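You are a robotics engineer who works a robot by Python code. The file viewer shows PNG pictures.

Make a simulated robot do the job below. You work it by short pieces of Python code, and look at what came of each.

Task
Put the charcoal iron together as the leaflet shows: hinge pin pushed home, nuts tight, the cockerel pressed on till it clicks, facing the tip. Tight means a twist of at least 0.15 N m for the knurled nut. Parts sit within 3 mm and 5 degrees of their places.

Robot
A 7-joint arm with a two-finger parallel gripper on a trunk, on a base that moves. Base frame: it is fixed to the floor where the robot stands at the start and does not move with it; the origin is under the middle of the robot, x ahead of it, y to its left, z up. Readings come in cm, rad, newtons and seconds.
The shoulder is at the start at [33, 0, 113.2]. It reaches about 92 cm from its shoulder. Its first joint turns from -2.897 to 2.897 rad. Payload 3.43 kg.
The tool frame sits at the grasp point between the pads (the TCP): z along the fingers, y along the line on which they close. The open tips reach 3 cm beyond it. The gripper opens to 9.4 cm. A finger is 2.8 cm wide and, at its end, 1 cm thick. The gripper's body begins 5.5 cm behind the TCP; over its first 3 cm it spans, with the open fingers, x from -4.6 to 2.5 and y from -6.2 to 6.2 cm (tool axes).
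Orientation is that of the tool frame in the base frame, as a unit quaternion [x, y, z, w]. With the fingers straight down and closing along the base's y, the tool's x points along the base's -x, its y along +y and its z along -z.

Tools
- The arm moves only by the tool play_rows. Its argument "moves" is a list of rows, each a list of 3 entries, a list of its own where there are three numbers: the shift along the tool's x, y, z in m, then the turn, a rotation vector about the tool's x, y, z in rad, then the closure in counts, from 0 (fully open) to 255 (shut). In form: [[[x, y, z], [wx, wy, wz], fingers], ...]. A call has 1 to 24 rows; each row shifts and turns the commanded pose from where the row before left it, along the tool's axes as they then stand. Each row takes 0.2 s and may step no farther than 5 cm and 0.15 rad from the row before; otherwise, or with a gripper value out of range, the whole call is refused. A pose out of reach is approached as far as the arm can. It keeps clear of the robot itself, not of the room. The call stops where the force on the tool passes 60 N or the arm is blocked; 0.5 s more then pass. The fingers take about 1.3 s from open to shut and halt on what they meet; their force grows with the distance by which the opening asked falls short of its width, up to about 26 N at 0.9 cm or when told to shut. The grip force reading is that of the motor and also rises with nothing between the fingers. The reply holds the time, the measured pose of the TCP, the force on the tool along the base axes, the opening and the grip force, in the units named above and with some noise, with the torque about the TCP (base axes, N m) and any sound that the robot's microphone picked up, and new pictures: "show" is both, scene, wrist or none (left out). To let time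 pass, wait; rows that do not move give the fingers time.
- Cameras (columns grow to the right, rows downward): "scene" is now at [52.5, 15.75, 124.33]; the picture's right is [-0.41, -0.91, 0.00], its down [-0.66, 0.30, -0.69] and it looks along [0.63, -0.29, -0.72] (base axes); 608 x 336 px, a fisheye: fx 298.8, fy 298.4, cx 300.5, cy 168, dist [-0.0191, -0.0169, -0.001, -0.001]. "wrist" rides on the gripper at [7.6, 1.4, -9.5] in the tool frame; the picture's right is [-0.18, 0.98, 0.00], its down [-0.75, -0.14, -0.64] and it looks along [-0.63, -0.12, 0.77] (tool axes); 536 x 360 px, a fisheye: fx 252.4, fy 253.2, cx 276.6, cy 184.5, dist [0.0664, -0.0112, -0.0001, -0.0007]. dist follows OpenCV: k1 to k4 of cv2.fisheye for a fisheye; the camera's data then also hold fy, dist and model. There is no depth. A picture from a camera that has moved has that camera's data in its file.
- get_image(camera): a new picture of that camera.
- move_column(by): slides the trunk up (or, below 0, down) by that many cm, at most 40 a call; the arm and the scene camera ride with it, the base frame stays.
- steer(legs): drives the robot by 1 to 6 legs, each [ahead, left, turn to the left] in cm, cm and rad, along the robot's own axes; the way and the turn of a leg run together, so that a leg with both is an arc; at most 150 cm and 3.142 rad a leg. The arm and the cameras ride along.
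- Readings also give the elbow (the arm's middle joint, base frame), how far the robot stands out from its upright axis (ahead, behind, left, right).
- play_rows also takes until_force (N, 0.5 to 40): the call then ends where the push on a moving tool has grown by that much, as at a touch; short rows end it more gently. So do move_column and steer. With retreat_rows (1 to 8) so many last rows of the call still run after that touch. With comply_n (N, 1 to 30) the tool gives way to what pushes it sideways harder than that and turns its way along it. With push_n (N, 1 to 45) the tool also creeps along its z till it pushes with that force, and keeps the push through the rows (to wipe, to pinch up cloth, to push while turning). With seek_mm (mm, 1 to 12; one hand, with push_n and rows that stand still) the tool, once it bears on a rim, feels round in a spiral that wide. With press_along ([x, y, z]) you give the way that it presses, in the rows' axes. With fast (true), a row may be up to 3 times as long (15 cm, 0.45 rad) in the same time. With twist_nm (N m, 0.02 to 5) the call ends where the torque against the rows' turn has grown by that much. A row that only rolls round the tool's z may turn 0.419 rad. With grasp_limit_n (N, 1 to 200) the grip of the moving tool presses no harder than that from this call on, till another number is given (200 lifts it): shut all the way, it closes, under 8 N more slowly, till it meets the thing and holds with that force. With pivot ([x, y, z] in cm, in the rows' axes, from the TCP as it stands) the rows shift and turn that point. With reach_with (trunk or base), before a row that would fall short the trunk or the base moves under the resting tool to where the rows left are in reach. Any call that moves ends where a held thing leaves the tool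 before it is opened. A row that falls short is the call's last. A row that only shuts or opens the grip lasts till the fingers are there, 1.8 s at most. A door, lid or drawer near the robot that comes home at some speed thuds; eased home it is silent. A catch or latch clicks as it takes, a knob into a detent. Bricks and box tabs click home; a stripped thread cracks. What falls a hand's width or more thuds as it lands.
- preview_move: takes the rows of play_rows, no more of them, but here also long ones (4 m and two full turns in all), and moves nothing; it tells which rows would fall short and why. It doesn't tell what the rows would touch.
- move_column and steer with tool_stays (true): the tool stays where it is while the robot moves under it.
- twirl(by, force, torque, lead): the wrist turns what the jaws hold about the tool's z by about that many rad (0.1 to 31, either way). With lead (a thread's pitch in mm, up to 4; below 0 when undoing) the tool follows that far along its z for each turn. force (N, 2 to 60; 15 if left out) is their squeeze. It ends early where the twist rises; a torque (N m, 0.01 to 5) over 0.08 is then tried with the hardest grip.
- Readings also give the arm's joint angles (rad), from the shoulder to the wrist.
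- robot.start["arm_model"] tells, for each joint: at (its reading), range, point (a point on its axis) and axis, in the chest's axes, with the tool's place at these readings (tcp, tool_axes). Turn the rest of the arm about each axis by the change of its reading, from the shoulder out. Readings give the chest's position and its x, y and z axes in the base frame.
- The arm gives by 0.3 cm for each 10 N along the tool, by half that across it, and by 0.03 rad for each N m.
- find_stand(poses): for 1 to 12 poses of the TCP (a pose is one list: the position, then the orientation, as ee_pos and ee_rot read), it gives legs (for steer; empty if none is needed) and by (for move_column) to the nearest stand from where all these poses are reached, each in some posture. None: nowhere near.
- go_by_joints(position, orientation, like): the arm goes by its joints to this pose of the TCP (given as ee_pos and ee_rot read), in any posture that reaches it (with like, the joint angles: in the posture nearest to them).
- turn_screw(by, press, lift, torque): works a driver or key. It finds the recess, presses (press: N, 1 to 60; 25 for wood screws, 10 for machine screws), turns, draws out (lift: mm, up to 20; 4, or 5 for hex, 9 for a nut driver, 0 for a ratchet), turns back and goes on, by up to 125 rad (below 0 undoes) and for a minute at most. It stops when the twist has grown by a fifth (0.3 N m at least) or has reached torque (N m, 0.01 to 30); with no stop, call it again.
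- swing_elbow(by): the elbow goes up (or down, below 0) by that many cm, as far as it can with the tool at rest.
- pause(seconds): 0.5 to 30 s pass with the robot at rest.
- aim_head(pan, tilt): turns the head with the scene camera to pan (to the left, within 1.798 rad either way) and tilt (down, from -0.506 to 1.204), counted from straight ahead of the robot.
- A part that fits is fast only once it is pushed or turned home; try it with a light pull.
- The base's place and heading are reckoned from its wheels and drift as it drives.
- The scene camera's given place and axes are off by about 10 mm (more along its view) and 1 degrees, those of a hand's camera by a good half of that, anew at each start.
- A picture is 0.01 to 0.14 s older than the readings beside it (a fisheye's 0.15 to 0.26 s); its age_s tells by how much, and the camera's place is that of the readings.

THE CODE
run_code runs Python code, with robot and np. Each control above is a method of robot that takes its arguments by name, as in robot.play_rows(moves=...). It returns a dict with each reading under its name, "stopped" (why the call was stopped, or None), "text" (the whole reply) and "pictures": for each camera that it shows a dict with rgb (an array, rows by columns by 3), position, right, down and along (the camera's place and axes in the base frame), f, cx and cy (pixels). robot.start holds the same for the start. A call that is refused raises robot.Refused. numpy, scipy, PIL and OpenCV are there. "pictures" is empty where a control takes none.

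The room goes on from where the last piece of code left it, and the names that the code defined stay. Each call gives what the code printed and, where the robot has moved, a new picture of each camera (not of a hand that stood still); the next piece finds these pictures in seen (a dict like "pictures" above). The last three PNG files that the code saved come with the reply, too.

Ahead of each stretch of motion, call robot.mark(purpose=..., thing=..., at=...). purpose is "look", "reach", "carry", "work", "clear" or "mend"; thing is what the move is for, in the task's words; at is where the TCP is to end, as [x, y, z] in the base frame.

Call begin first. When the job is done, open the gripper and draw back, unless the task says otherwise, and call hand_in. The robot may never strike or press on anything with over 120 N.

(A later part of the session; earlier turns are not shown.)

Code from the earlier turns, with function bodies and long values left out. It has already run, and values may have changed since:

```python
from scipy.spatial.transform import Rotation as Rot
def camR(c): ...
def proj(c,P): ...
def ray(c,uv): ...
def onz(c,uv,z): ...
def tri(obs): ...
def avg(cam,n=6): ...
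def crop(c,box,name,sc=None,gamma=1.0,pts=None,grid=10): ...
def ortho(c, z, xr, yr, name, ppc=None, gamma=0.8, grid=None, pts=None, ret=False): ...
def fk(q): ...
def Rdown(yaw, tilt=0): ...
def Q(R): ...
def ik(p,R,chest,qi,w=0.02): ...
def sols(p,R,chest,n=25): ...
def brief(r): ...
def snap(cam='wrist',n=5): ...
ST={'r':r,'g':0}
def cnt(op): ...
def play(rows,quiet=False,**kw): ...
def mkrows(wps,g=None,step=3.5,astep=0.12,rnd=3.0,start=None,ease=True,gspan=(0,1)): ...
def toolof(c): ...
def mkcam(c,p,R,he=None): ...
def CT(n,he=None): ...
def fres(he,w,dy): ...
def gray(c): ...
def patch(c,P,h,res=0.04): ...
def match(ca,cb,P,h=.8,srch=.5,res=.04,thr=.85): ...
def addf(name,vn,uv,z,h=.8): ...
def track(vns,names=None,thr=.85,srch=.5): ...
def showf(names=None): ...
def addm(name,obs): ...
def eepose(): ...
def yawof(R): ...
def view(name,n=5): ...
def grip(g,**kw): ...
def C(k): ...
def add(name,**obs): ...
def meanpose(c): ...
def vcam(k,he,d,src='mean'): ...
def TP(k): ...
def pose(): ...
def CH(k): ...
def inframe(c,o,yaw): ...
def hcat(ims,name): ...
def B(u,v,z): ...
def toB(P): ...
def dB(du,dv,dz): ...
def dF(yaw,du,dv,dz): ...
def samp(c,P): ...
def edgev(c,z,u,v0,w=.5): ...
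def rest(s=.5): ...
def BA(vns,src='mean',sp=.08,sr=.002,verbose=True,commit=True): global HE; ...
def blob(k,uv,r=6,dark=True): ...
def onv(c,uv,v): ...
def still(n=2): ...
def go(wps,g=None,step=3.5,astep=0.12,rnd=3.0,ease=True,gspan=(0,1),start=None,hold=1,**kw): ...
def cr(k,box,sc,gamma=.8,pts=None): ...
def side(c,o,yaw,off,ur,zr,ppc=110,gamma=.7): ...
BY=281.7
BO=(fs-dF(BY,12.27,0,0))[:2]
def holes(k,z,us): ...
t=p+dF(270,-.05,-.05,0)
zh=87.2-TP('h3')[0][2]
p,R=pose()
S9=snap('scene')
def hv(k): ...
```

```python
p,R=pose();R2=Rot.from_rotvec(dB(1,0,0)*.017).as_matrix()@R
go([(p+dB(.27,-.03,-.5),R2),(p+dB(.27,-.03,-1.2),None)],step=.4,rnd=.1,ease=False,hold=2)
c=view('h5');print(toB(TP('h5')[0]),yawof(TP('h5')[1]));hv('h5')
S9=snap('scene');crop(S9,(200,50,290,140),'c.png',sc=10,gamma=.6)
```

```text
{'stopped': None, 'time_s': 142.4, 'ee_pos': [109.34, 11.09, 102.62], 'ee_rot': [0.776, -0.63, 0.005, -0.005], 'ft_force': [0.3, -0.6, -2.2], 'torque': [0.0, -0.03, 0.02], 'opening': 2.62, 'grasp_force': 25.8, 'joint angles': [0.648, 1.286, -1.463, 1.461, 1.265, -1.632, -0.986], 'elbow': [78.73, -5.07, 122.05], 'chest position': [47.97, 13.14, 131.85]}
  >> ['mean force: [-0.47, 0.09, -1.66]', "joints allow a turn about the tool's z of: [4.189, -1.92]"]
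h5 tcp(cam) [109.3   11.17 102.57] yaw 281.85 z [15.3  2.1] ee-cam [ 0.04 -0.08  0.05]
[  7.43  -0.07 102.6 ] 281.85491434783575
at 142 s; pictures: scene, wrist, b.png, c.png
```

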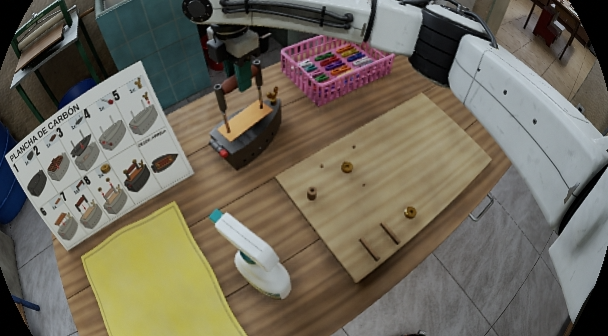

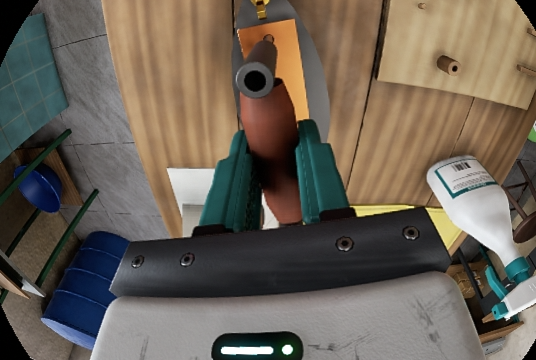

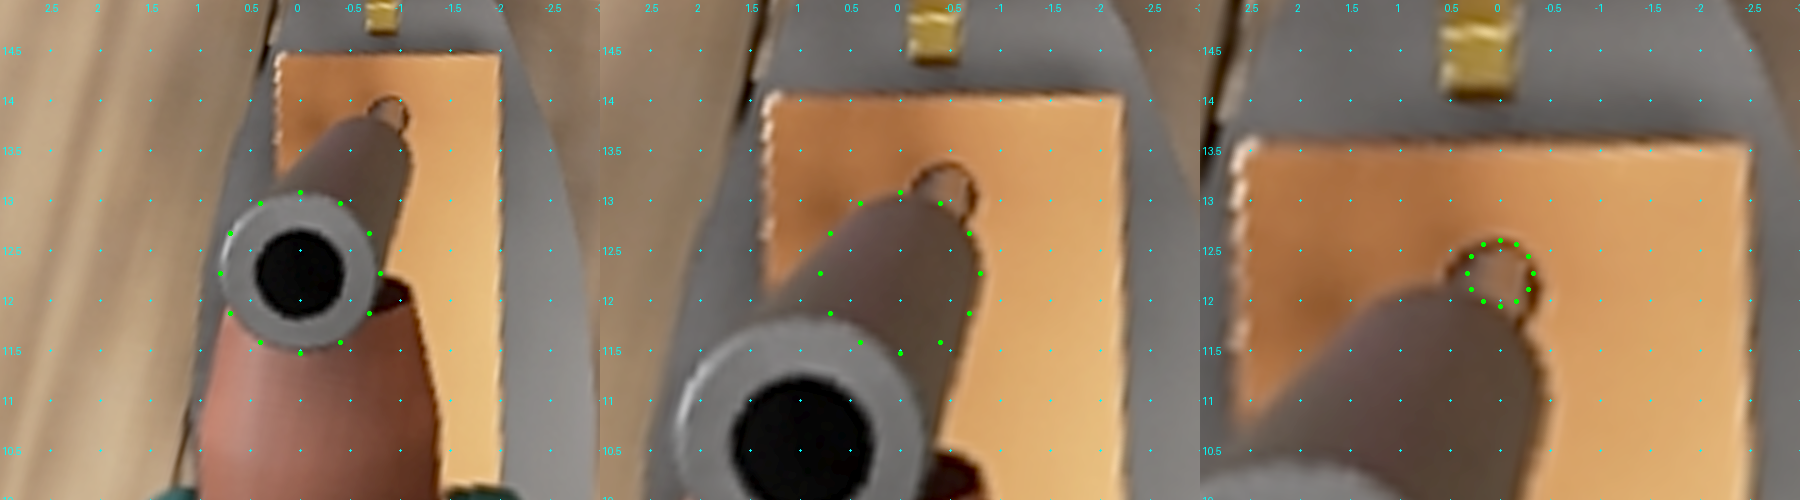

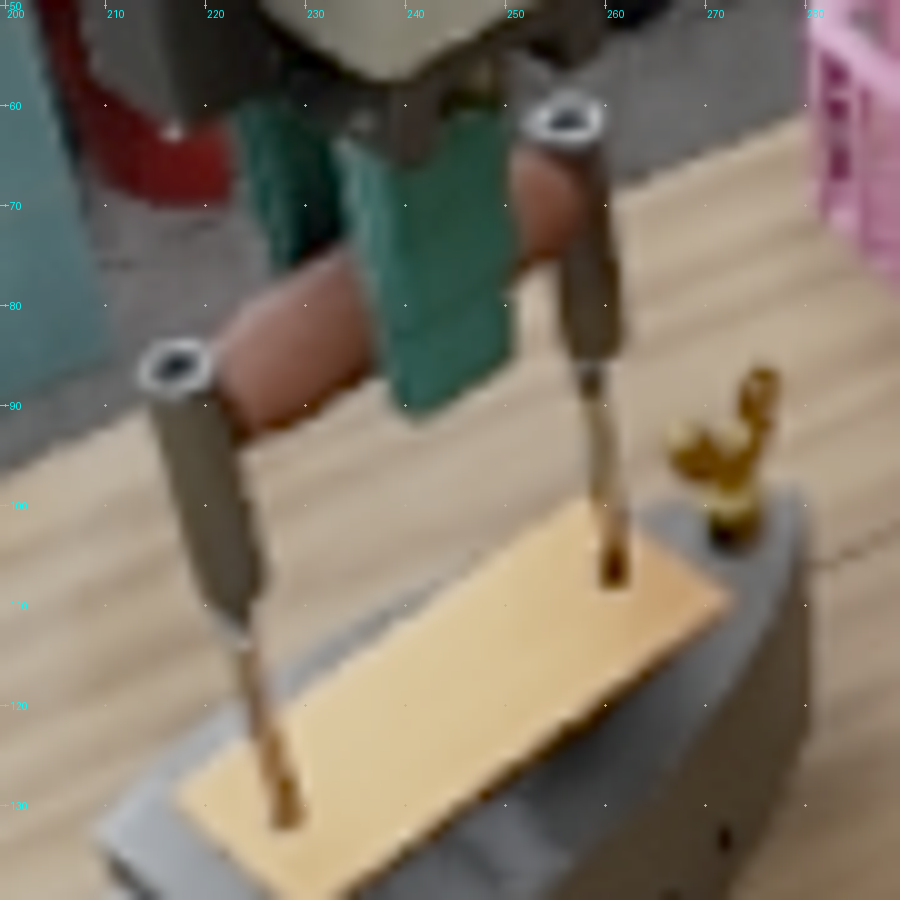

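```python
p,R=pose()
r=go([(p+dB(-.06,.05,-.1),None),(p+dB(-.06,.05,-1.6),None)],step=.17,rnd=.01,ease=False,until_force=4,hold=2)
c=view('h6');print(toB(TP('h6')[0]),yawof(TP('h6')[1]));hv('h6')
```

```text
{'stopped': "stopped in row 5: the force on the tool changed by as much as was asked; the commanded pose now lies on the row's line, as far along as the tool got", 'time_s': 143.9, 'ee_pos': [109.26, 11.31, 102.46], 'ee_rot': [0.777, -0.63, 0.003, -0.006], 'ft_force': [0.2, -1.6, -2.2], 'torque': [-0.02, 0.02, 0.03], 'opening': 2.62, 'grasp_force': 25.6, 'joint angles': [0.648, 1.279, -1.461, 1.459, 1.264, -1.628, -0.99], 'elbow': [78.89, -4.98, 121.89], 'chest position': [47.97, 13.14, 131.85]}
  >> ["joints allow a turn about the tool's z of: [4.189, -1.92]", "stopped in row 5: the force on the tool changed by as much as was asked; the commanded pose now lies on the row's line, as far along as the tool got"]
h6 tcp(cam) [109.21  11.17 102.45] yaw 282.02 z [10.9  6.6] ee-cam [0.05 0.14 0.01]
[  7.3   -0.14 102.45] 281.9761194955773
at 144 s; pictures: scene, wrist, b.png
```

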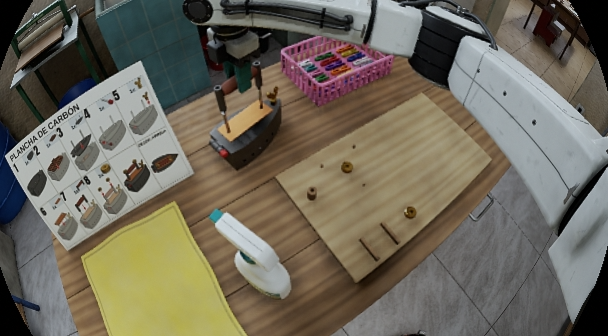

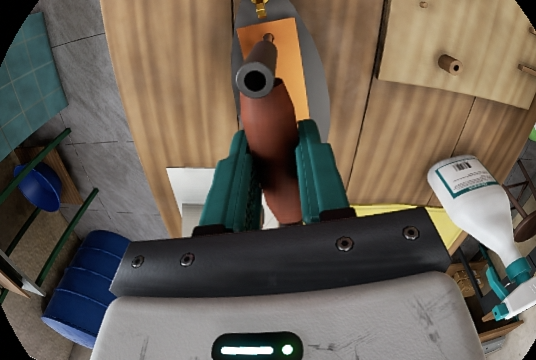

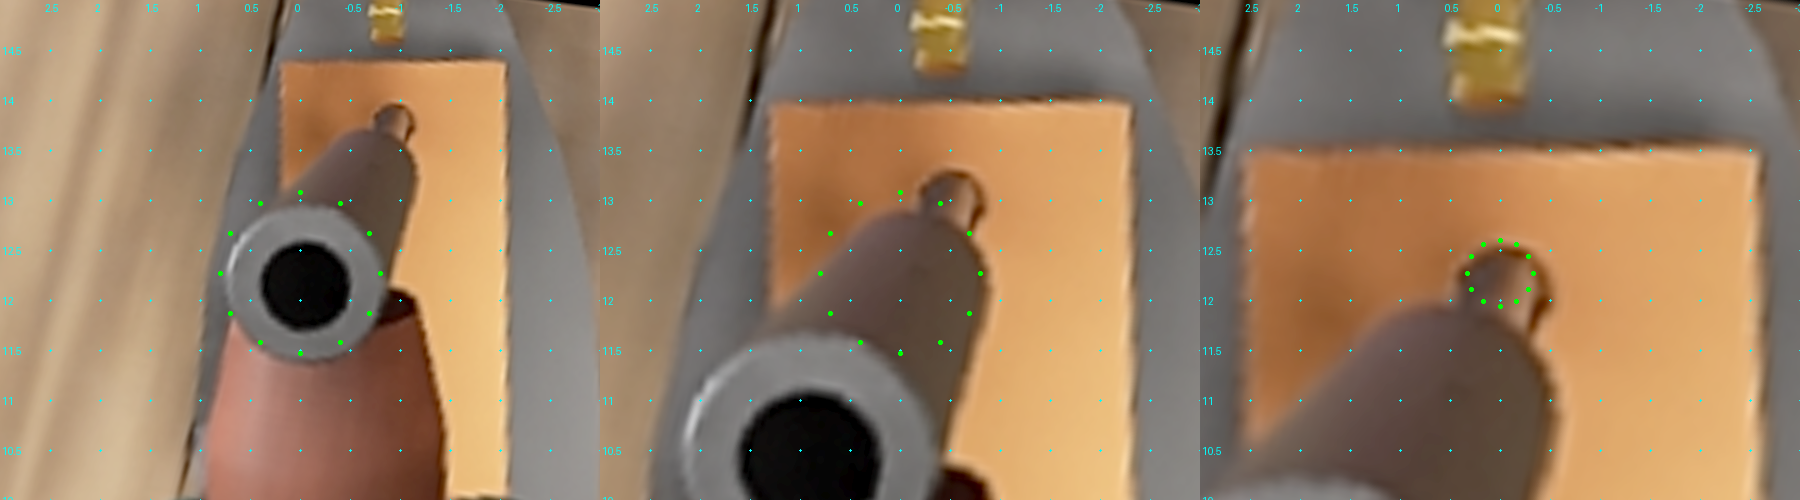

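```python
p,R=pose();R2=Rot.from_rotvec([0,0,-.003]).as_matrix()@R
r=go([(p+dB(0,.13,.08),R2)],step=.17,rnd=.01,ease=False,hold=2)
c=view('h7');print(toB(TP('h7')[0]),yawof(TP('h7')[1]));hv('h7')
S9=snap('scene');crop(S9,(205,70,275,130),'c.png',sc=14,gamma=.6)
```

```text
{'stopped': None, 'time_s': 144.5, 'ee_pos': [109.52, 11.21, 102.59], 'ee_rot': [0.777, -0.63, 0.003, -0.006], 'ft_force': [-0.5, 0.2, -1.5], 'torque': [0.0, 0.0, -0.01], 'opening': 2.62, 'grasp_force': 25.7, 'joint angles': [0.642, 1.283, -1.459, 1.45, 1.265, -1.628, -0.993], 'elbow': [78.86, -5.17, 121.86], 'chest position': [47.96, 13.14, 131.85]}
  >> ['mean force: [-0.04, 0.0, -1.45]', "joints allow a turn about the tool's z of: [4.189, -1.92]"]
h7 tcp(cam) [109.49  11.25 102.58] yaw 282.07 z [11.7  7.8] ee-cam [ 0.03 -0.04  0.01]
[  7.37   0.13 102.58] 282.0015217815486
at 145 s; pictures: scene, wrist, b.png, c.png
```

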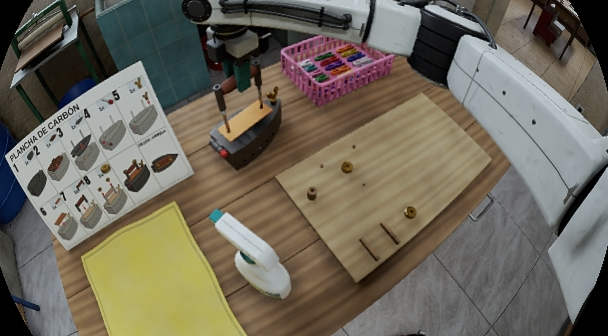

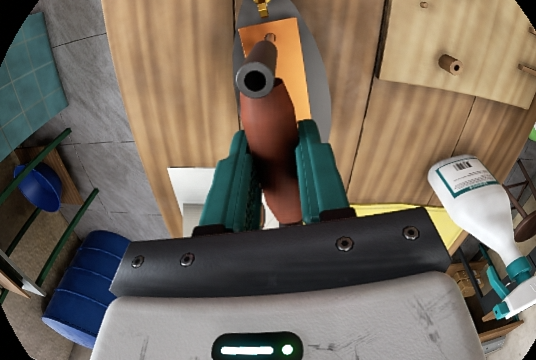

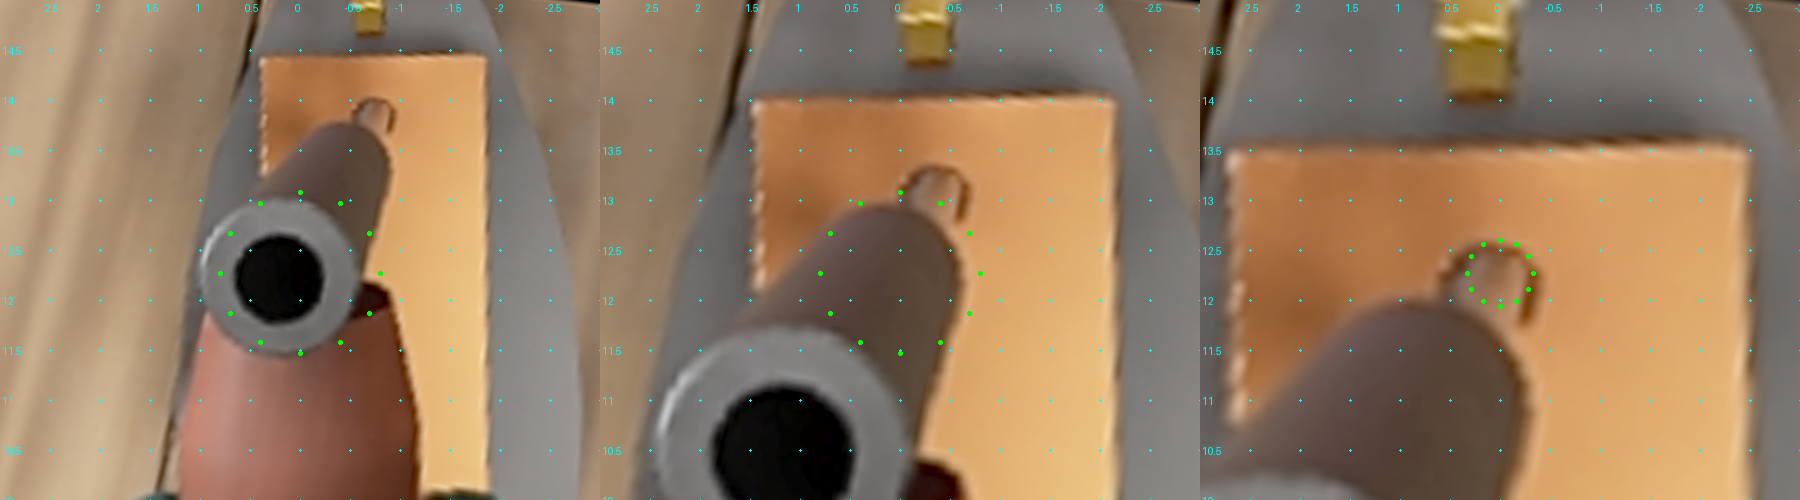

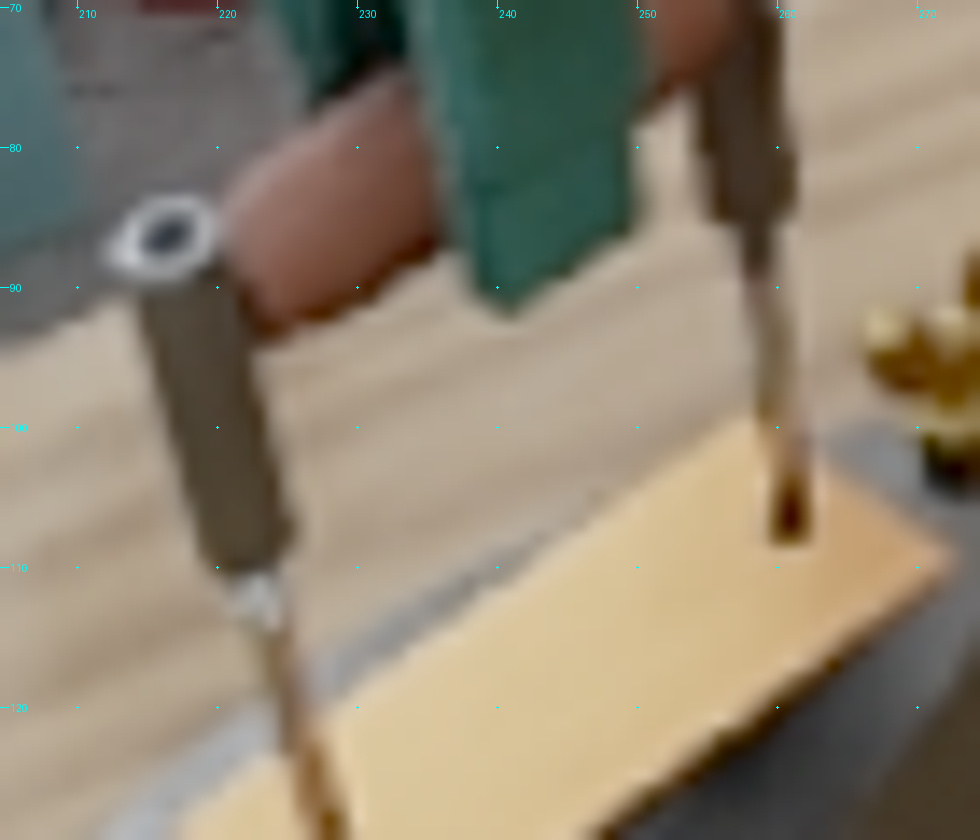

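```python
p,R=pose()
r=go([(p+dB(0,0,-1.6),None)],step=.15,rnd=.01,ease=False,until_force=4,hold=2)
c=view('h8');print(toB(TP('h8')[0]),yawof(TP('h8')[1]));hv('h8')
S9=snap('scene');crop(S9,(205,70,275,130),'c.png',sc=14,gamma=.6)
```

```text
{'stopped': None, 'time_s': 147.3, 'ee_pos': [109.37, 11.4, 100.83], 'ee_rot': [0.776, -0.631, 0.006, -0.007], 'ft_force': [-1.6, 0.8, -1.1], 'torque': [0.05, 0.03, -0.04], 'opening': 2.62, 'grasp_force': 25.9, 'joint angles': [0.642, 1.258, -1.475, 1.442, 1.237, -1.606, -0.997], 'elbow': [78.53, -4.83, 120.84], 'chest position': [47.97, 13.14, 131.85]}
  >> ['mean force: [-0.72, 0.64, -0.99]', "joints allow a turn about the tool's z of: [4.363, -1.92]"]
h8 tcp(cam) [109.42  11.23 100.81] yaw 281.92 z [17.9  3.2] ee-cam [-0.05  0.17  0.02]
[  7.26   0.04 100.82] 281.8439841939707
at 147 s; pictures: scene, wrist, b.png, c.png
```

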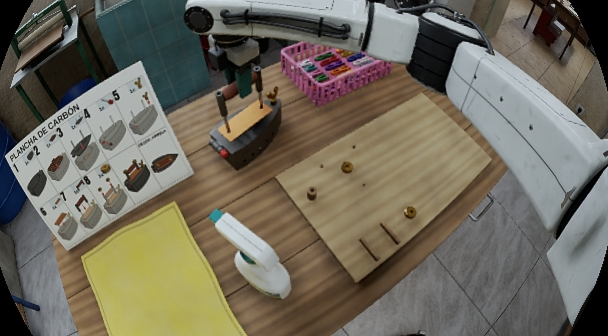

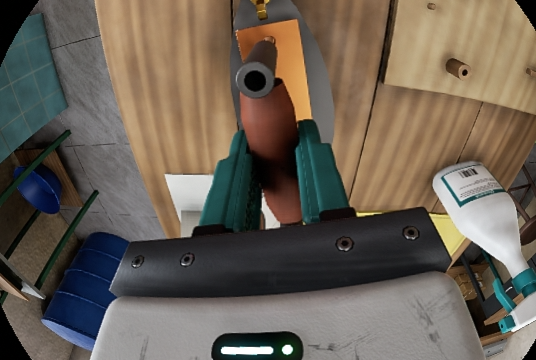

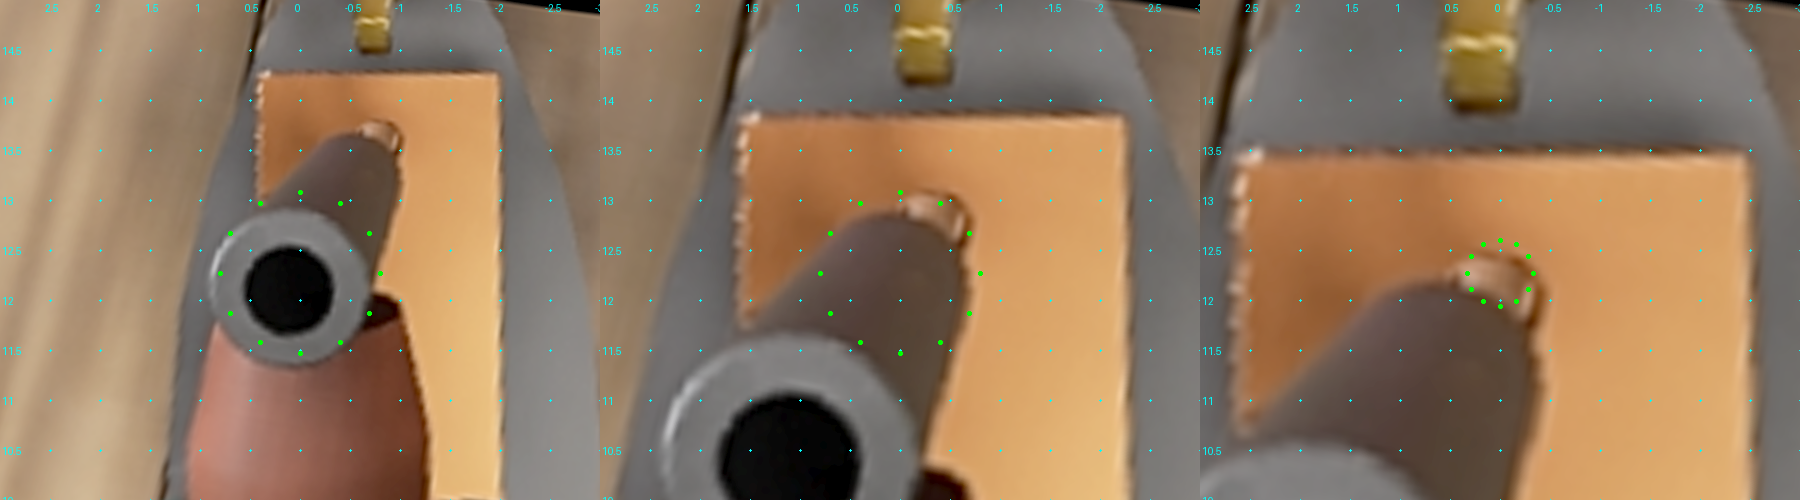

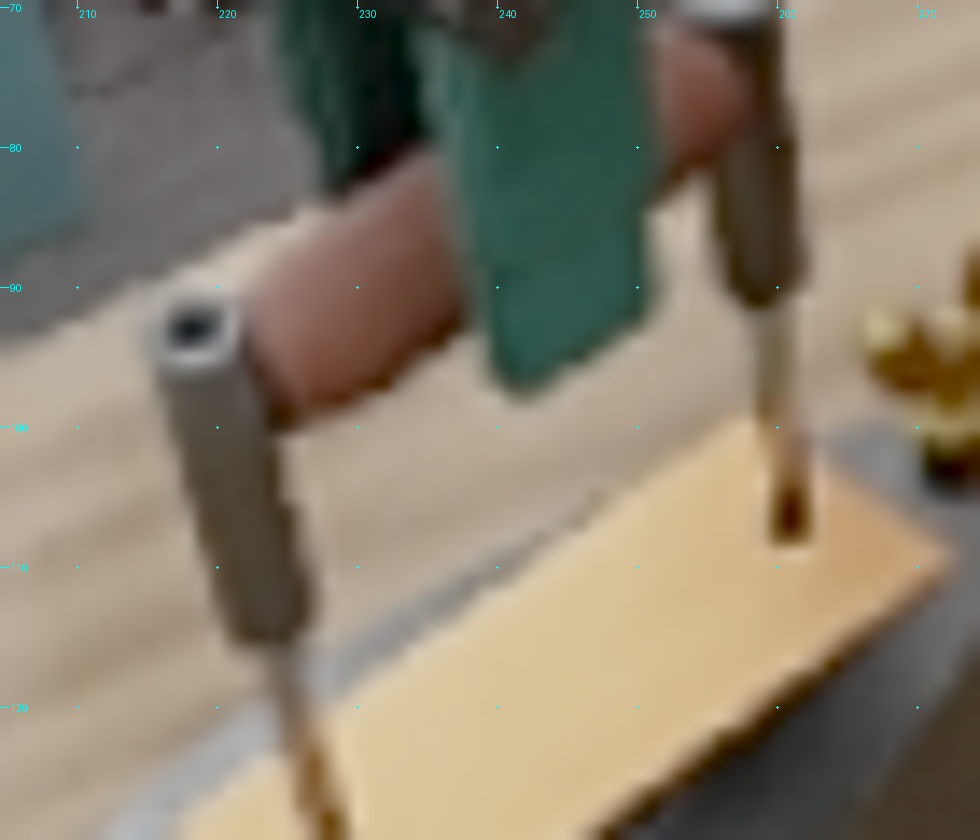

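```python
p,R=pose()
r=go([(p+dB(0,-.04,-1.0),None),(p+dB(0,-.04,-4.9),None)],step=.45,rnd=.01,until_force=8,hold=0)
if not r['stopped']:
    p,R=pose();r=go([(p+dB(0,0,-1.2),None)],step=.15,rnd=.01,ease=False,until_force=7,hold=1)
c=view('h9');print(toB(TP('h9')[0]),yawof(TP('h9')[1]));hv('h9')
S9=snap('scene');crop(S9,(195,70,295,175),'c.png',sc=9,gamma=.6)
```

```text
{'stopped': None, 'time_s': 150.3, 'ee_pos': [109.47, 11.24, 95.78], 'ee_rot': [0.775, -0.631, 0.007, -0.006], 'ft_force': [-0.4, 0.2, -1.6], 'torque': [0.0, 0.01, 0.04], 'opening': 2.62, 'grasp_force': 26.1, 'joint angles': [0.627, 1.19, -1.513, 1.379, 1.175, -1.539, -1.025], 'elbow': [78.08, -3.82, 118.38], 'chest position': [47.97, 13.14, 131.85]}
  >> ["joints allow a turn about the tool's z of: [4.712, -1.92]"]
{'stopped': "stopped in row 9: the force on the tool changed by as much as was asked; the commanded pose now lies on the row's line, as far along as the tool got", 'time_s': 152.8, 'ee_pos': [109.44, 11.13, 95.25], 'ee_rot': [0.775, -0.632, 0.007, -0.008], 'ft_force': [0.1, 0.5, -1.6], 'torque': [0.01, 0.04, -0.04], 'opening': 2.62, 'grasp_force': 26.0, 'joint angles': [0.627, 1.178, -1.515, 1.368, 1.164, -1.525, -1.031], 'elbow': [77.89, -3.63, 117.82], 'chest position': [47.97, 13.14, 131.84]}
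  >> ["joints allow a turn about the tool's z of: [4.712, -1.92]", "stopped in row 9: the force on the tool changed by as much as was asked; the commanded pose now lies on the row's line, as far along as the tool got"]
h9 tcp(cam) [109.33  11.28  95.13] yaw 281.76 z [21.   6.2] ee-cam [ 0.11 -0.15  0.12]
[ 7.37  0.   95.19] 281.68275040027135
at 153 s; pictures: scene, wrist, b.png, c.png
```

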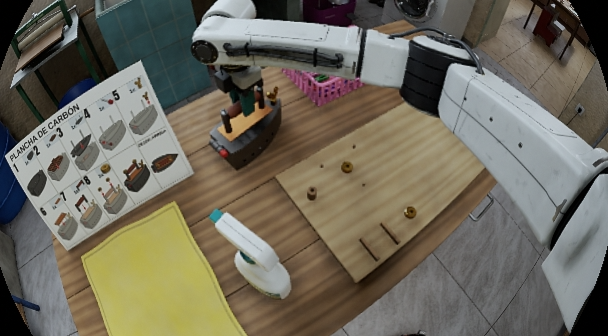

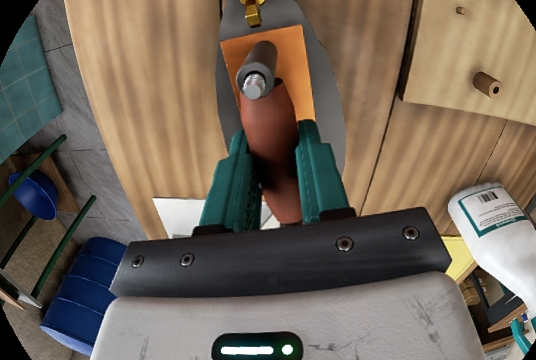

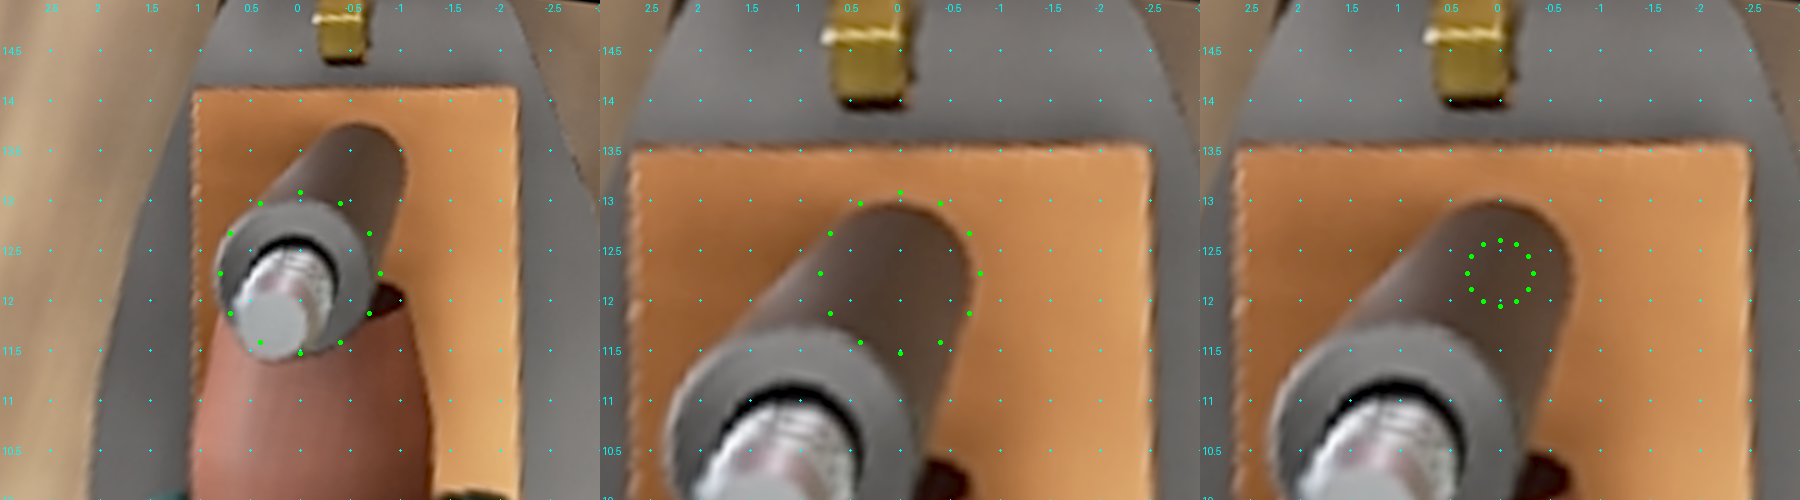

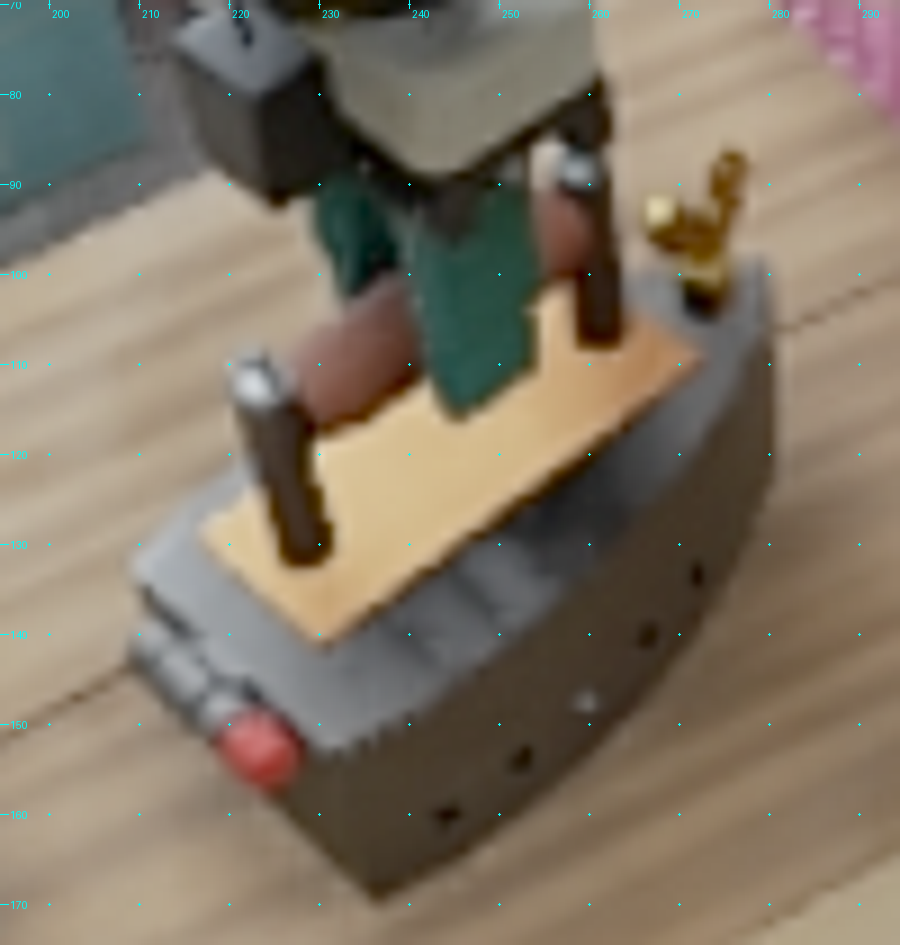

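```python
robot.mark(purpose='clear',thing='handle',at=B(7.3,0,100.5).tolist())
grip(cnt(4.3))
p,R=pose();RB=Rdown(BY)
go([(p+[0,0,5.3],RB)],step=2.5,hold=0)
robot.mark(purpose='reach',thing='knurled nut',at=[88.93,-3.28,84.3])
go([([102,6,101],None),([88.93,-3.25,92],None),([88.93,-3.25,87],None)],step=3,rnd=1.8,hold=2)
c=view('n1')
def nv(k,z,name='b.png'): hcat([ortho(CH(k),z,(-3,3),(-3,3),None,ppc=120,gamma=.8,ret=True,grid=.5)],name)
nv('n1',82.28-TP('n1')[0][2])
```

```text
{'stopped': None, 'time_s': 153.5, 'ee_pos': [109.47, 11.12, 95.21], 'ee_rot': [0.775, -0.632, 0.007, -0.008], 'ft_force': [0.2, -0.8, 0.1], 'torque': [0.0, 0.01, 0.02], 'opening': 4.28, 'grasp_force': 0.1, 'joint angles': [0.625, 1.176, -1.515, 1.365, 1.164, -1.525, -1.033], 'elbow': [78.15, -3.56, 117.8], 'chest position': [47.96, 13.14, 131.85]}
  >> ['mean force: [-0.33, 0.01, 0.02]', "joints allow a turn about the tool's z of: [4.712, -1.92]"]
{'stopped': None, 'time_s': 154.8, 'ee_pos': [109.51, 11.25, 100.6], 'ee_rot': [0.775, -0.632, -0.001, 0.001], 'ft_force': [-0.5, 0.1, -0.4], 'torque': [0.01, -0.01, -0.02], 'opening': 4.28, 'grasp_force': 0.1, 'joint angles': [0.623, 1.241, -1.45, 1.408, 1.227, -1.634, -1.014], 'elbow': [78.82, -4.16, 120.38], 'chest position': [47.96, 13.14, 131.85]}
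  >> ["joints allow a turn about the tool's z of: [4.363, -1.92]"]
{'stopped': None, 'time_s': 157.9, 'ee_pos': [88.78, -3.35, 86.58], 'ee_rot': [0.776, -0.631, -0.001, 0.002], 'ft_force': [0.5, 0.7, 0.2], 'torque': [-0.02, 0.0, 0.02], 'opening': 4.28, 'grasp_force': 0.0, 'joint angles': [1.384, 0.998, -1.881, 1.941, 0.932, -1.529, -1.107], 'elbow': [57.32, -16.27, 110.89], 'chest position': [47.95, 13.13, 131.84]}
  >> ['mean force: [0.24, 0.41, 0.15]', "joints allow a turn about the tool's z of: [4.887, -2.269]"]
n1 tcp(cam) [88.86 -3.35 86.68] yaw 281.72 z [-2.7  0.9] ee-cam [-0.08 -0.   -0.1 ]
at 158 s; pictures: scene, wrist, b.png
```

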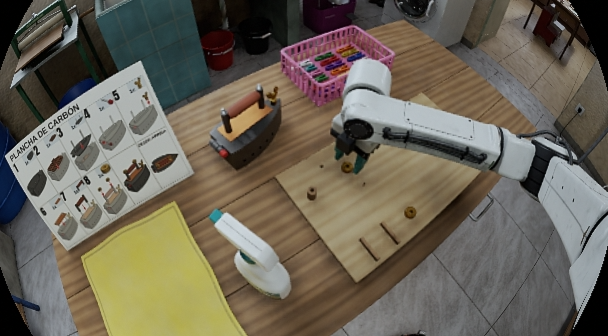

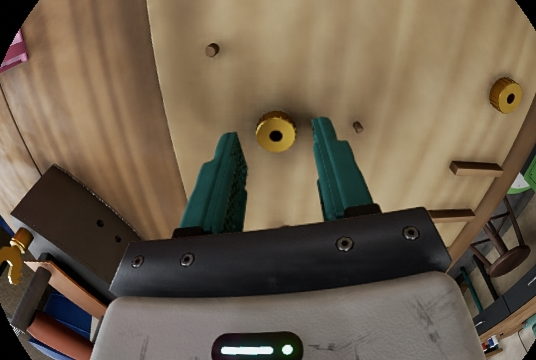

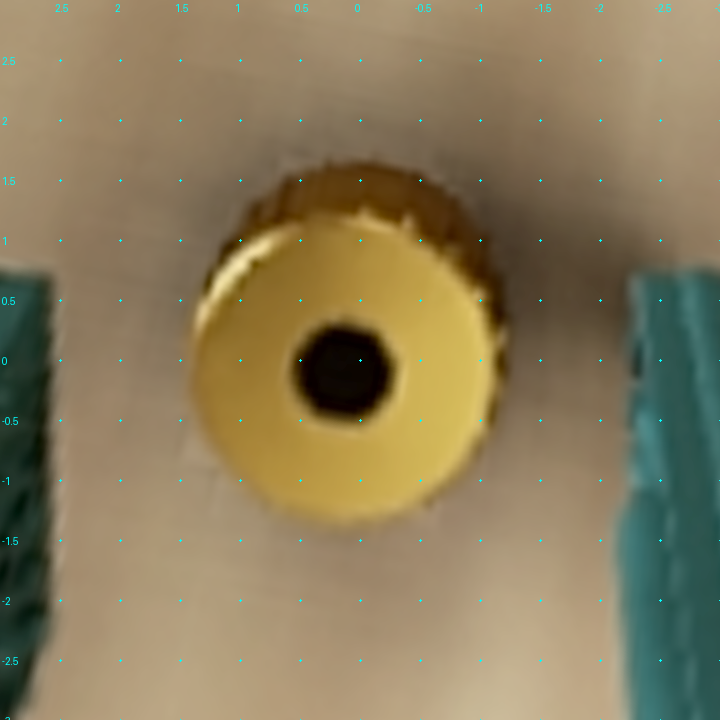

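```python
p,R=pose();t=p+dB(-.08,.1,0)
go([([t[0],t[1],85.6],None),([t[0],t[1],84.3],None)],step=.8,rnd=.2,hold=2)
c=view('n2');zn=82.28-TP('n2')[0][2];print(zn);nv('n2',zn)
```

```text
{'stopped': None, 'time_s': 159.4, 'ee_pos': [89.01, -3.3, 84.46], 'ee_rot': [0.775, -0.632, -0.001, 0.001], 'ft_force': [-0.2, -0.4, 0.3], 'torque': [-0.01, -0.02, 0.01], 'opening': 4.28, 'grasp_force': 0.1, 'joint angles': [1.375, 0.974, -1.906, 1.888, 0.902, -1.491, -1.122], 'elbow': [57.62, -15.56, 110.24], 'chest position': [47.95, 13.14, 131.83]}
  >> ['mean force: [-0.01, -0.39, 0.21]', "joints allow a turn about the tool's z of: [4.887, -2.269]"]
n2 tcp(cam) [88.84 -3.28 84.51] yaw 281.72 z [-4.   0.9] ee-cam [ 0.17 -0.02 -0.05]
-2.2039511430224508
at 159 s; pictures: scene, wrist, b.png
```

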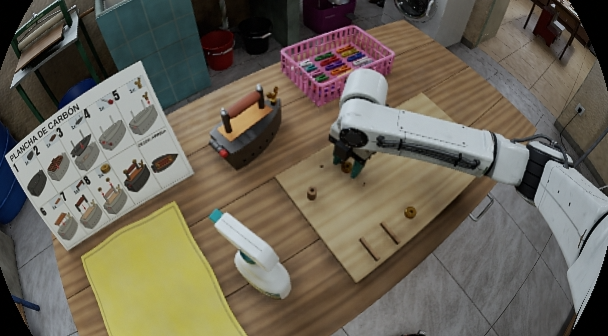

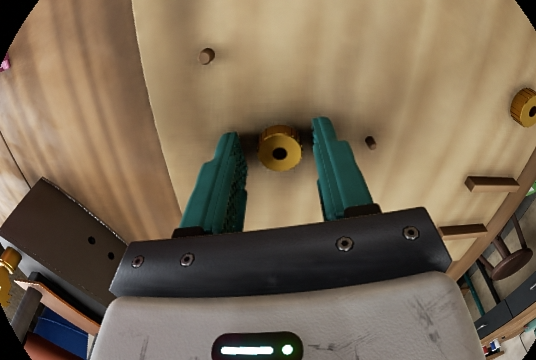

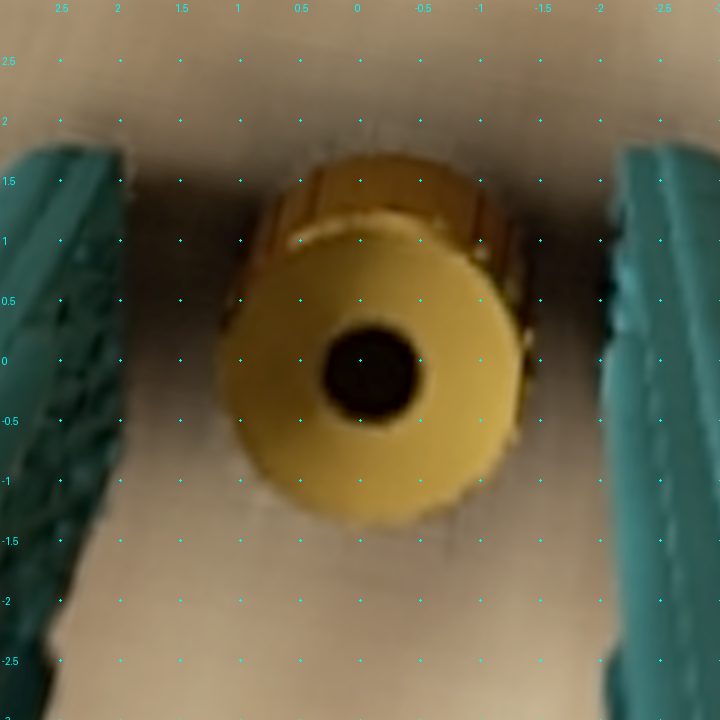

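```python
p,R=pose()
play([[(R.T@dB(-.09,-.04,-.15)/100).tolist(),[0,0,0],ST['g']],[[0,0,0],[0,0,0],255]])
c=view('n3');zn=82.28-TP('n3')[0][2];print(zn);nv('n3',zn,'a.png')
robot.mark(purpose='carry',thing='knurled nut',at=B(12.2,.05,99).tolist())
p,R=pose()
go([(p+[0,0,5],None),(B(12.2,-6,102),RB),(B(12.15,0,103),None),(B(12.15,0,102),None)],step=3,rnd=1.5,hold=2)
c=view('n4');print(toB(TP('n4')[0]),yawof(TP('n4')[1]))
def nv2(k,zs_,ur=(-3,4)): hcat([ortho(CH(k),z,ur,(-3,3),None,ppc=100,gamma=.8,ret=True,grid=.5) for z in zs_],'b.png')
z=TP('n4')[0][2];nv2('n4',(zn,94.85-z,88.87-z))
```

```text
{'stopped': None, 'time_s': 160.5, 'ee_pos': [88.92, -3.19, 84.38], 'ee_rot': [0.775, -0.632, -0.001, 0.001], 'ft_force': [0.1, -0.8, 0.0], 'torque': [0.02, -0.01, 0.01], 'opening': 2.46, 'grasp_force': 26.0, 'joint angles': [1.375, 0.972, -1.908, 1.887, 0.901, -1.491, -1.122], 'elbow': [57.46, -15.53, 109.94], 'chest position': [47.95, 13.14, 131.83]}
  >> ["joints allow a turn about the tool's z of: [4.887, -2.269]"]
n3 tcp(cam) [88.94 -3.3  84.27] yaw 281.74 z [-3.4  1. ] ee-cam [-0.02  0.11  0.11]
-2.044197796939116
{'stopped': None, 'time_s': 163.6, 'ee_pos': [110.42, 6.59, 102.07], 'ee_rot': [0.775, -0.632, 0.002, -0.003], 'ft_force': [-0.7, -0.1, 0.2], 'torque': [-0.02, -0.01, 0.02], 'opening': 2.46, 'grasp_force': 25.6, 'joint angles': [0.67, 1.274, -1.436, 1.365, 1.25, -1.628, -1.105], 'elbow': [78.32, -5.93, 121.54], 'chest position': [47.96, 13.29, 131.96]}
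  >> ['mean force: [0.62, 0.28, -0.47]', "joints allow a turn about the tool's z of: [4.363, -1.92]"]
n4 tcp(cam) [110.36   6.73 101.96] yaw 281.74 z [6.8 3.9] ee-cam [ 0.06 -0.14  0.11]
[ 12.02   0.07 102.01] 281.6714363695386
at 164 s; pictures: scene, wrist, a.png, b.png
```

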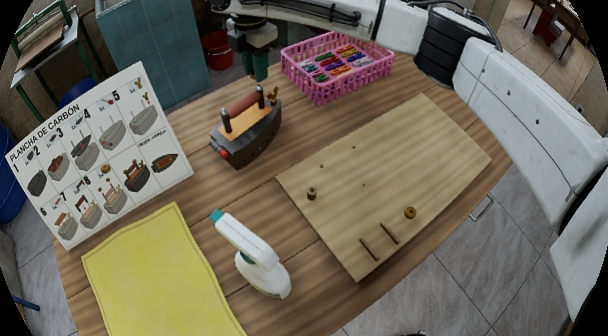

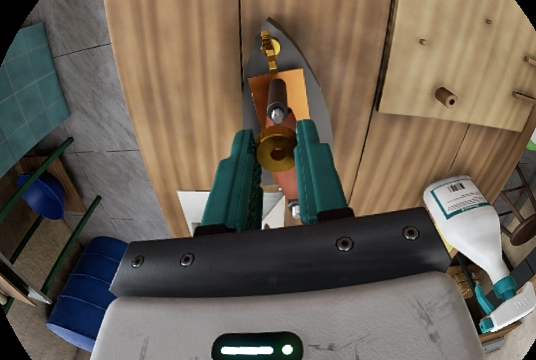

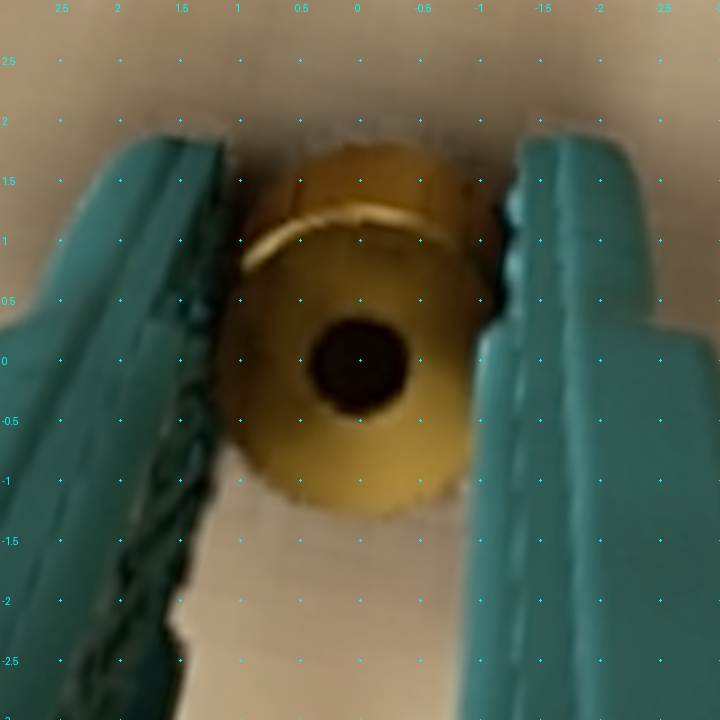

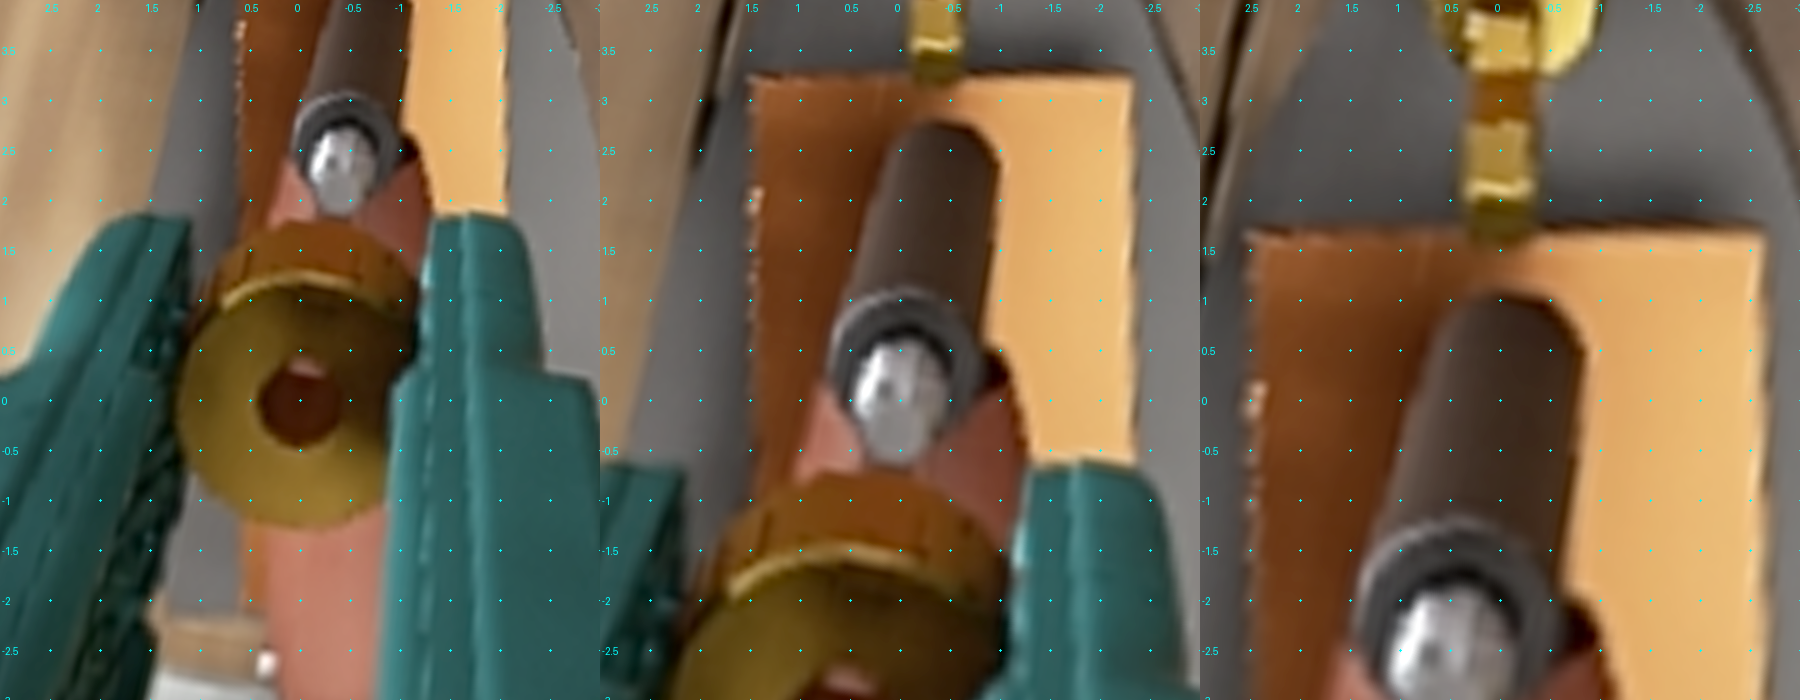

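```python
p,R=pose()
go([(p+dB(.2,-.02,-.9),RB),(p+dB(.2,-.02,-2.2),None)],step=.6,rnd=.2,hold=2)
c=view('n5');print(toB(TP('n5')[0]),yawof(TP('n5')[1]))
z=TP('n5')[0][2];nv2('n5',(zn,94.85-z,88.87-z))
```

```text
{'stopped': None, 'time_s': 165.3, 'ee_pos': [110.31, 6.35, 99.82], 'ee_rot': [0.775, -0.632, -0.002, 0.002], 'ft_force': [0.1, 0.2, -1.2], 'torque': [0.02, 0.01, -0.03], 'opening': 2.46, 'grasp_force': 26.2, 'joint angles': [0.665, 1.246, -1.454, 1.335, 1.229, -1.607, -1.124], 'elbow': [78.21, -5.09, 120.8], 'chest position': [47.96, 13.29, 131.96]}
  >> ['mean force: [0.04, 0.15, -0.48]', "joints allow a turn about the tool's z of: [4.887, -1.92]"]
n5 tcp(cam) [110.29   6.39  99.95] yaw 281.72 z [-5.8  1.3] ee-cam [ 0.02 -0.04 -0.13]
[12.29 -0.08 99.89] 281.66518765355363
at 165 s; pictures: scene, wrist, b.png
```

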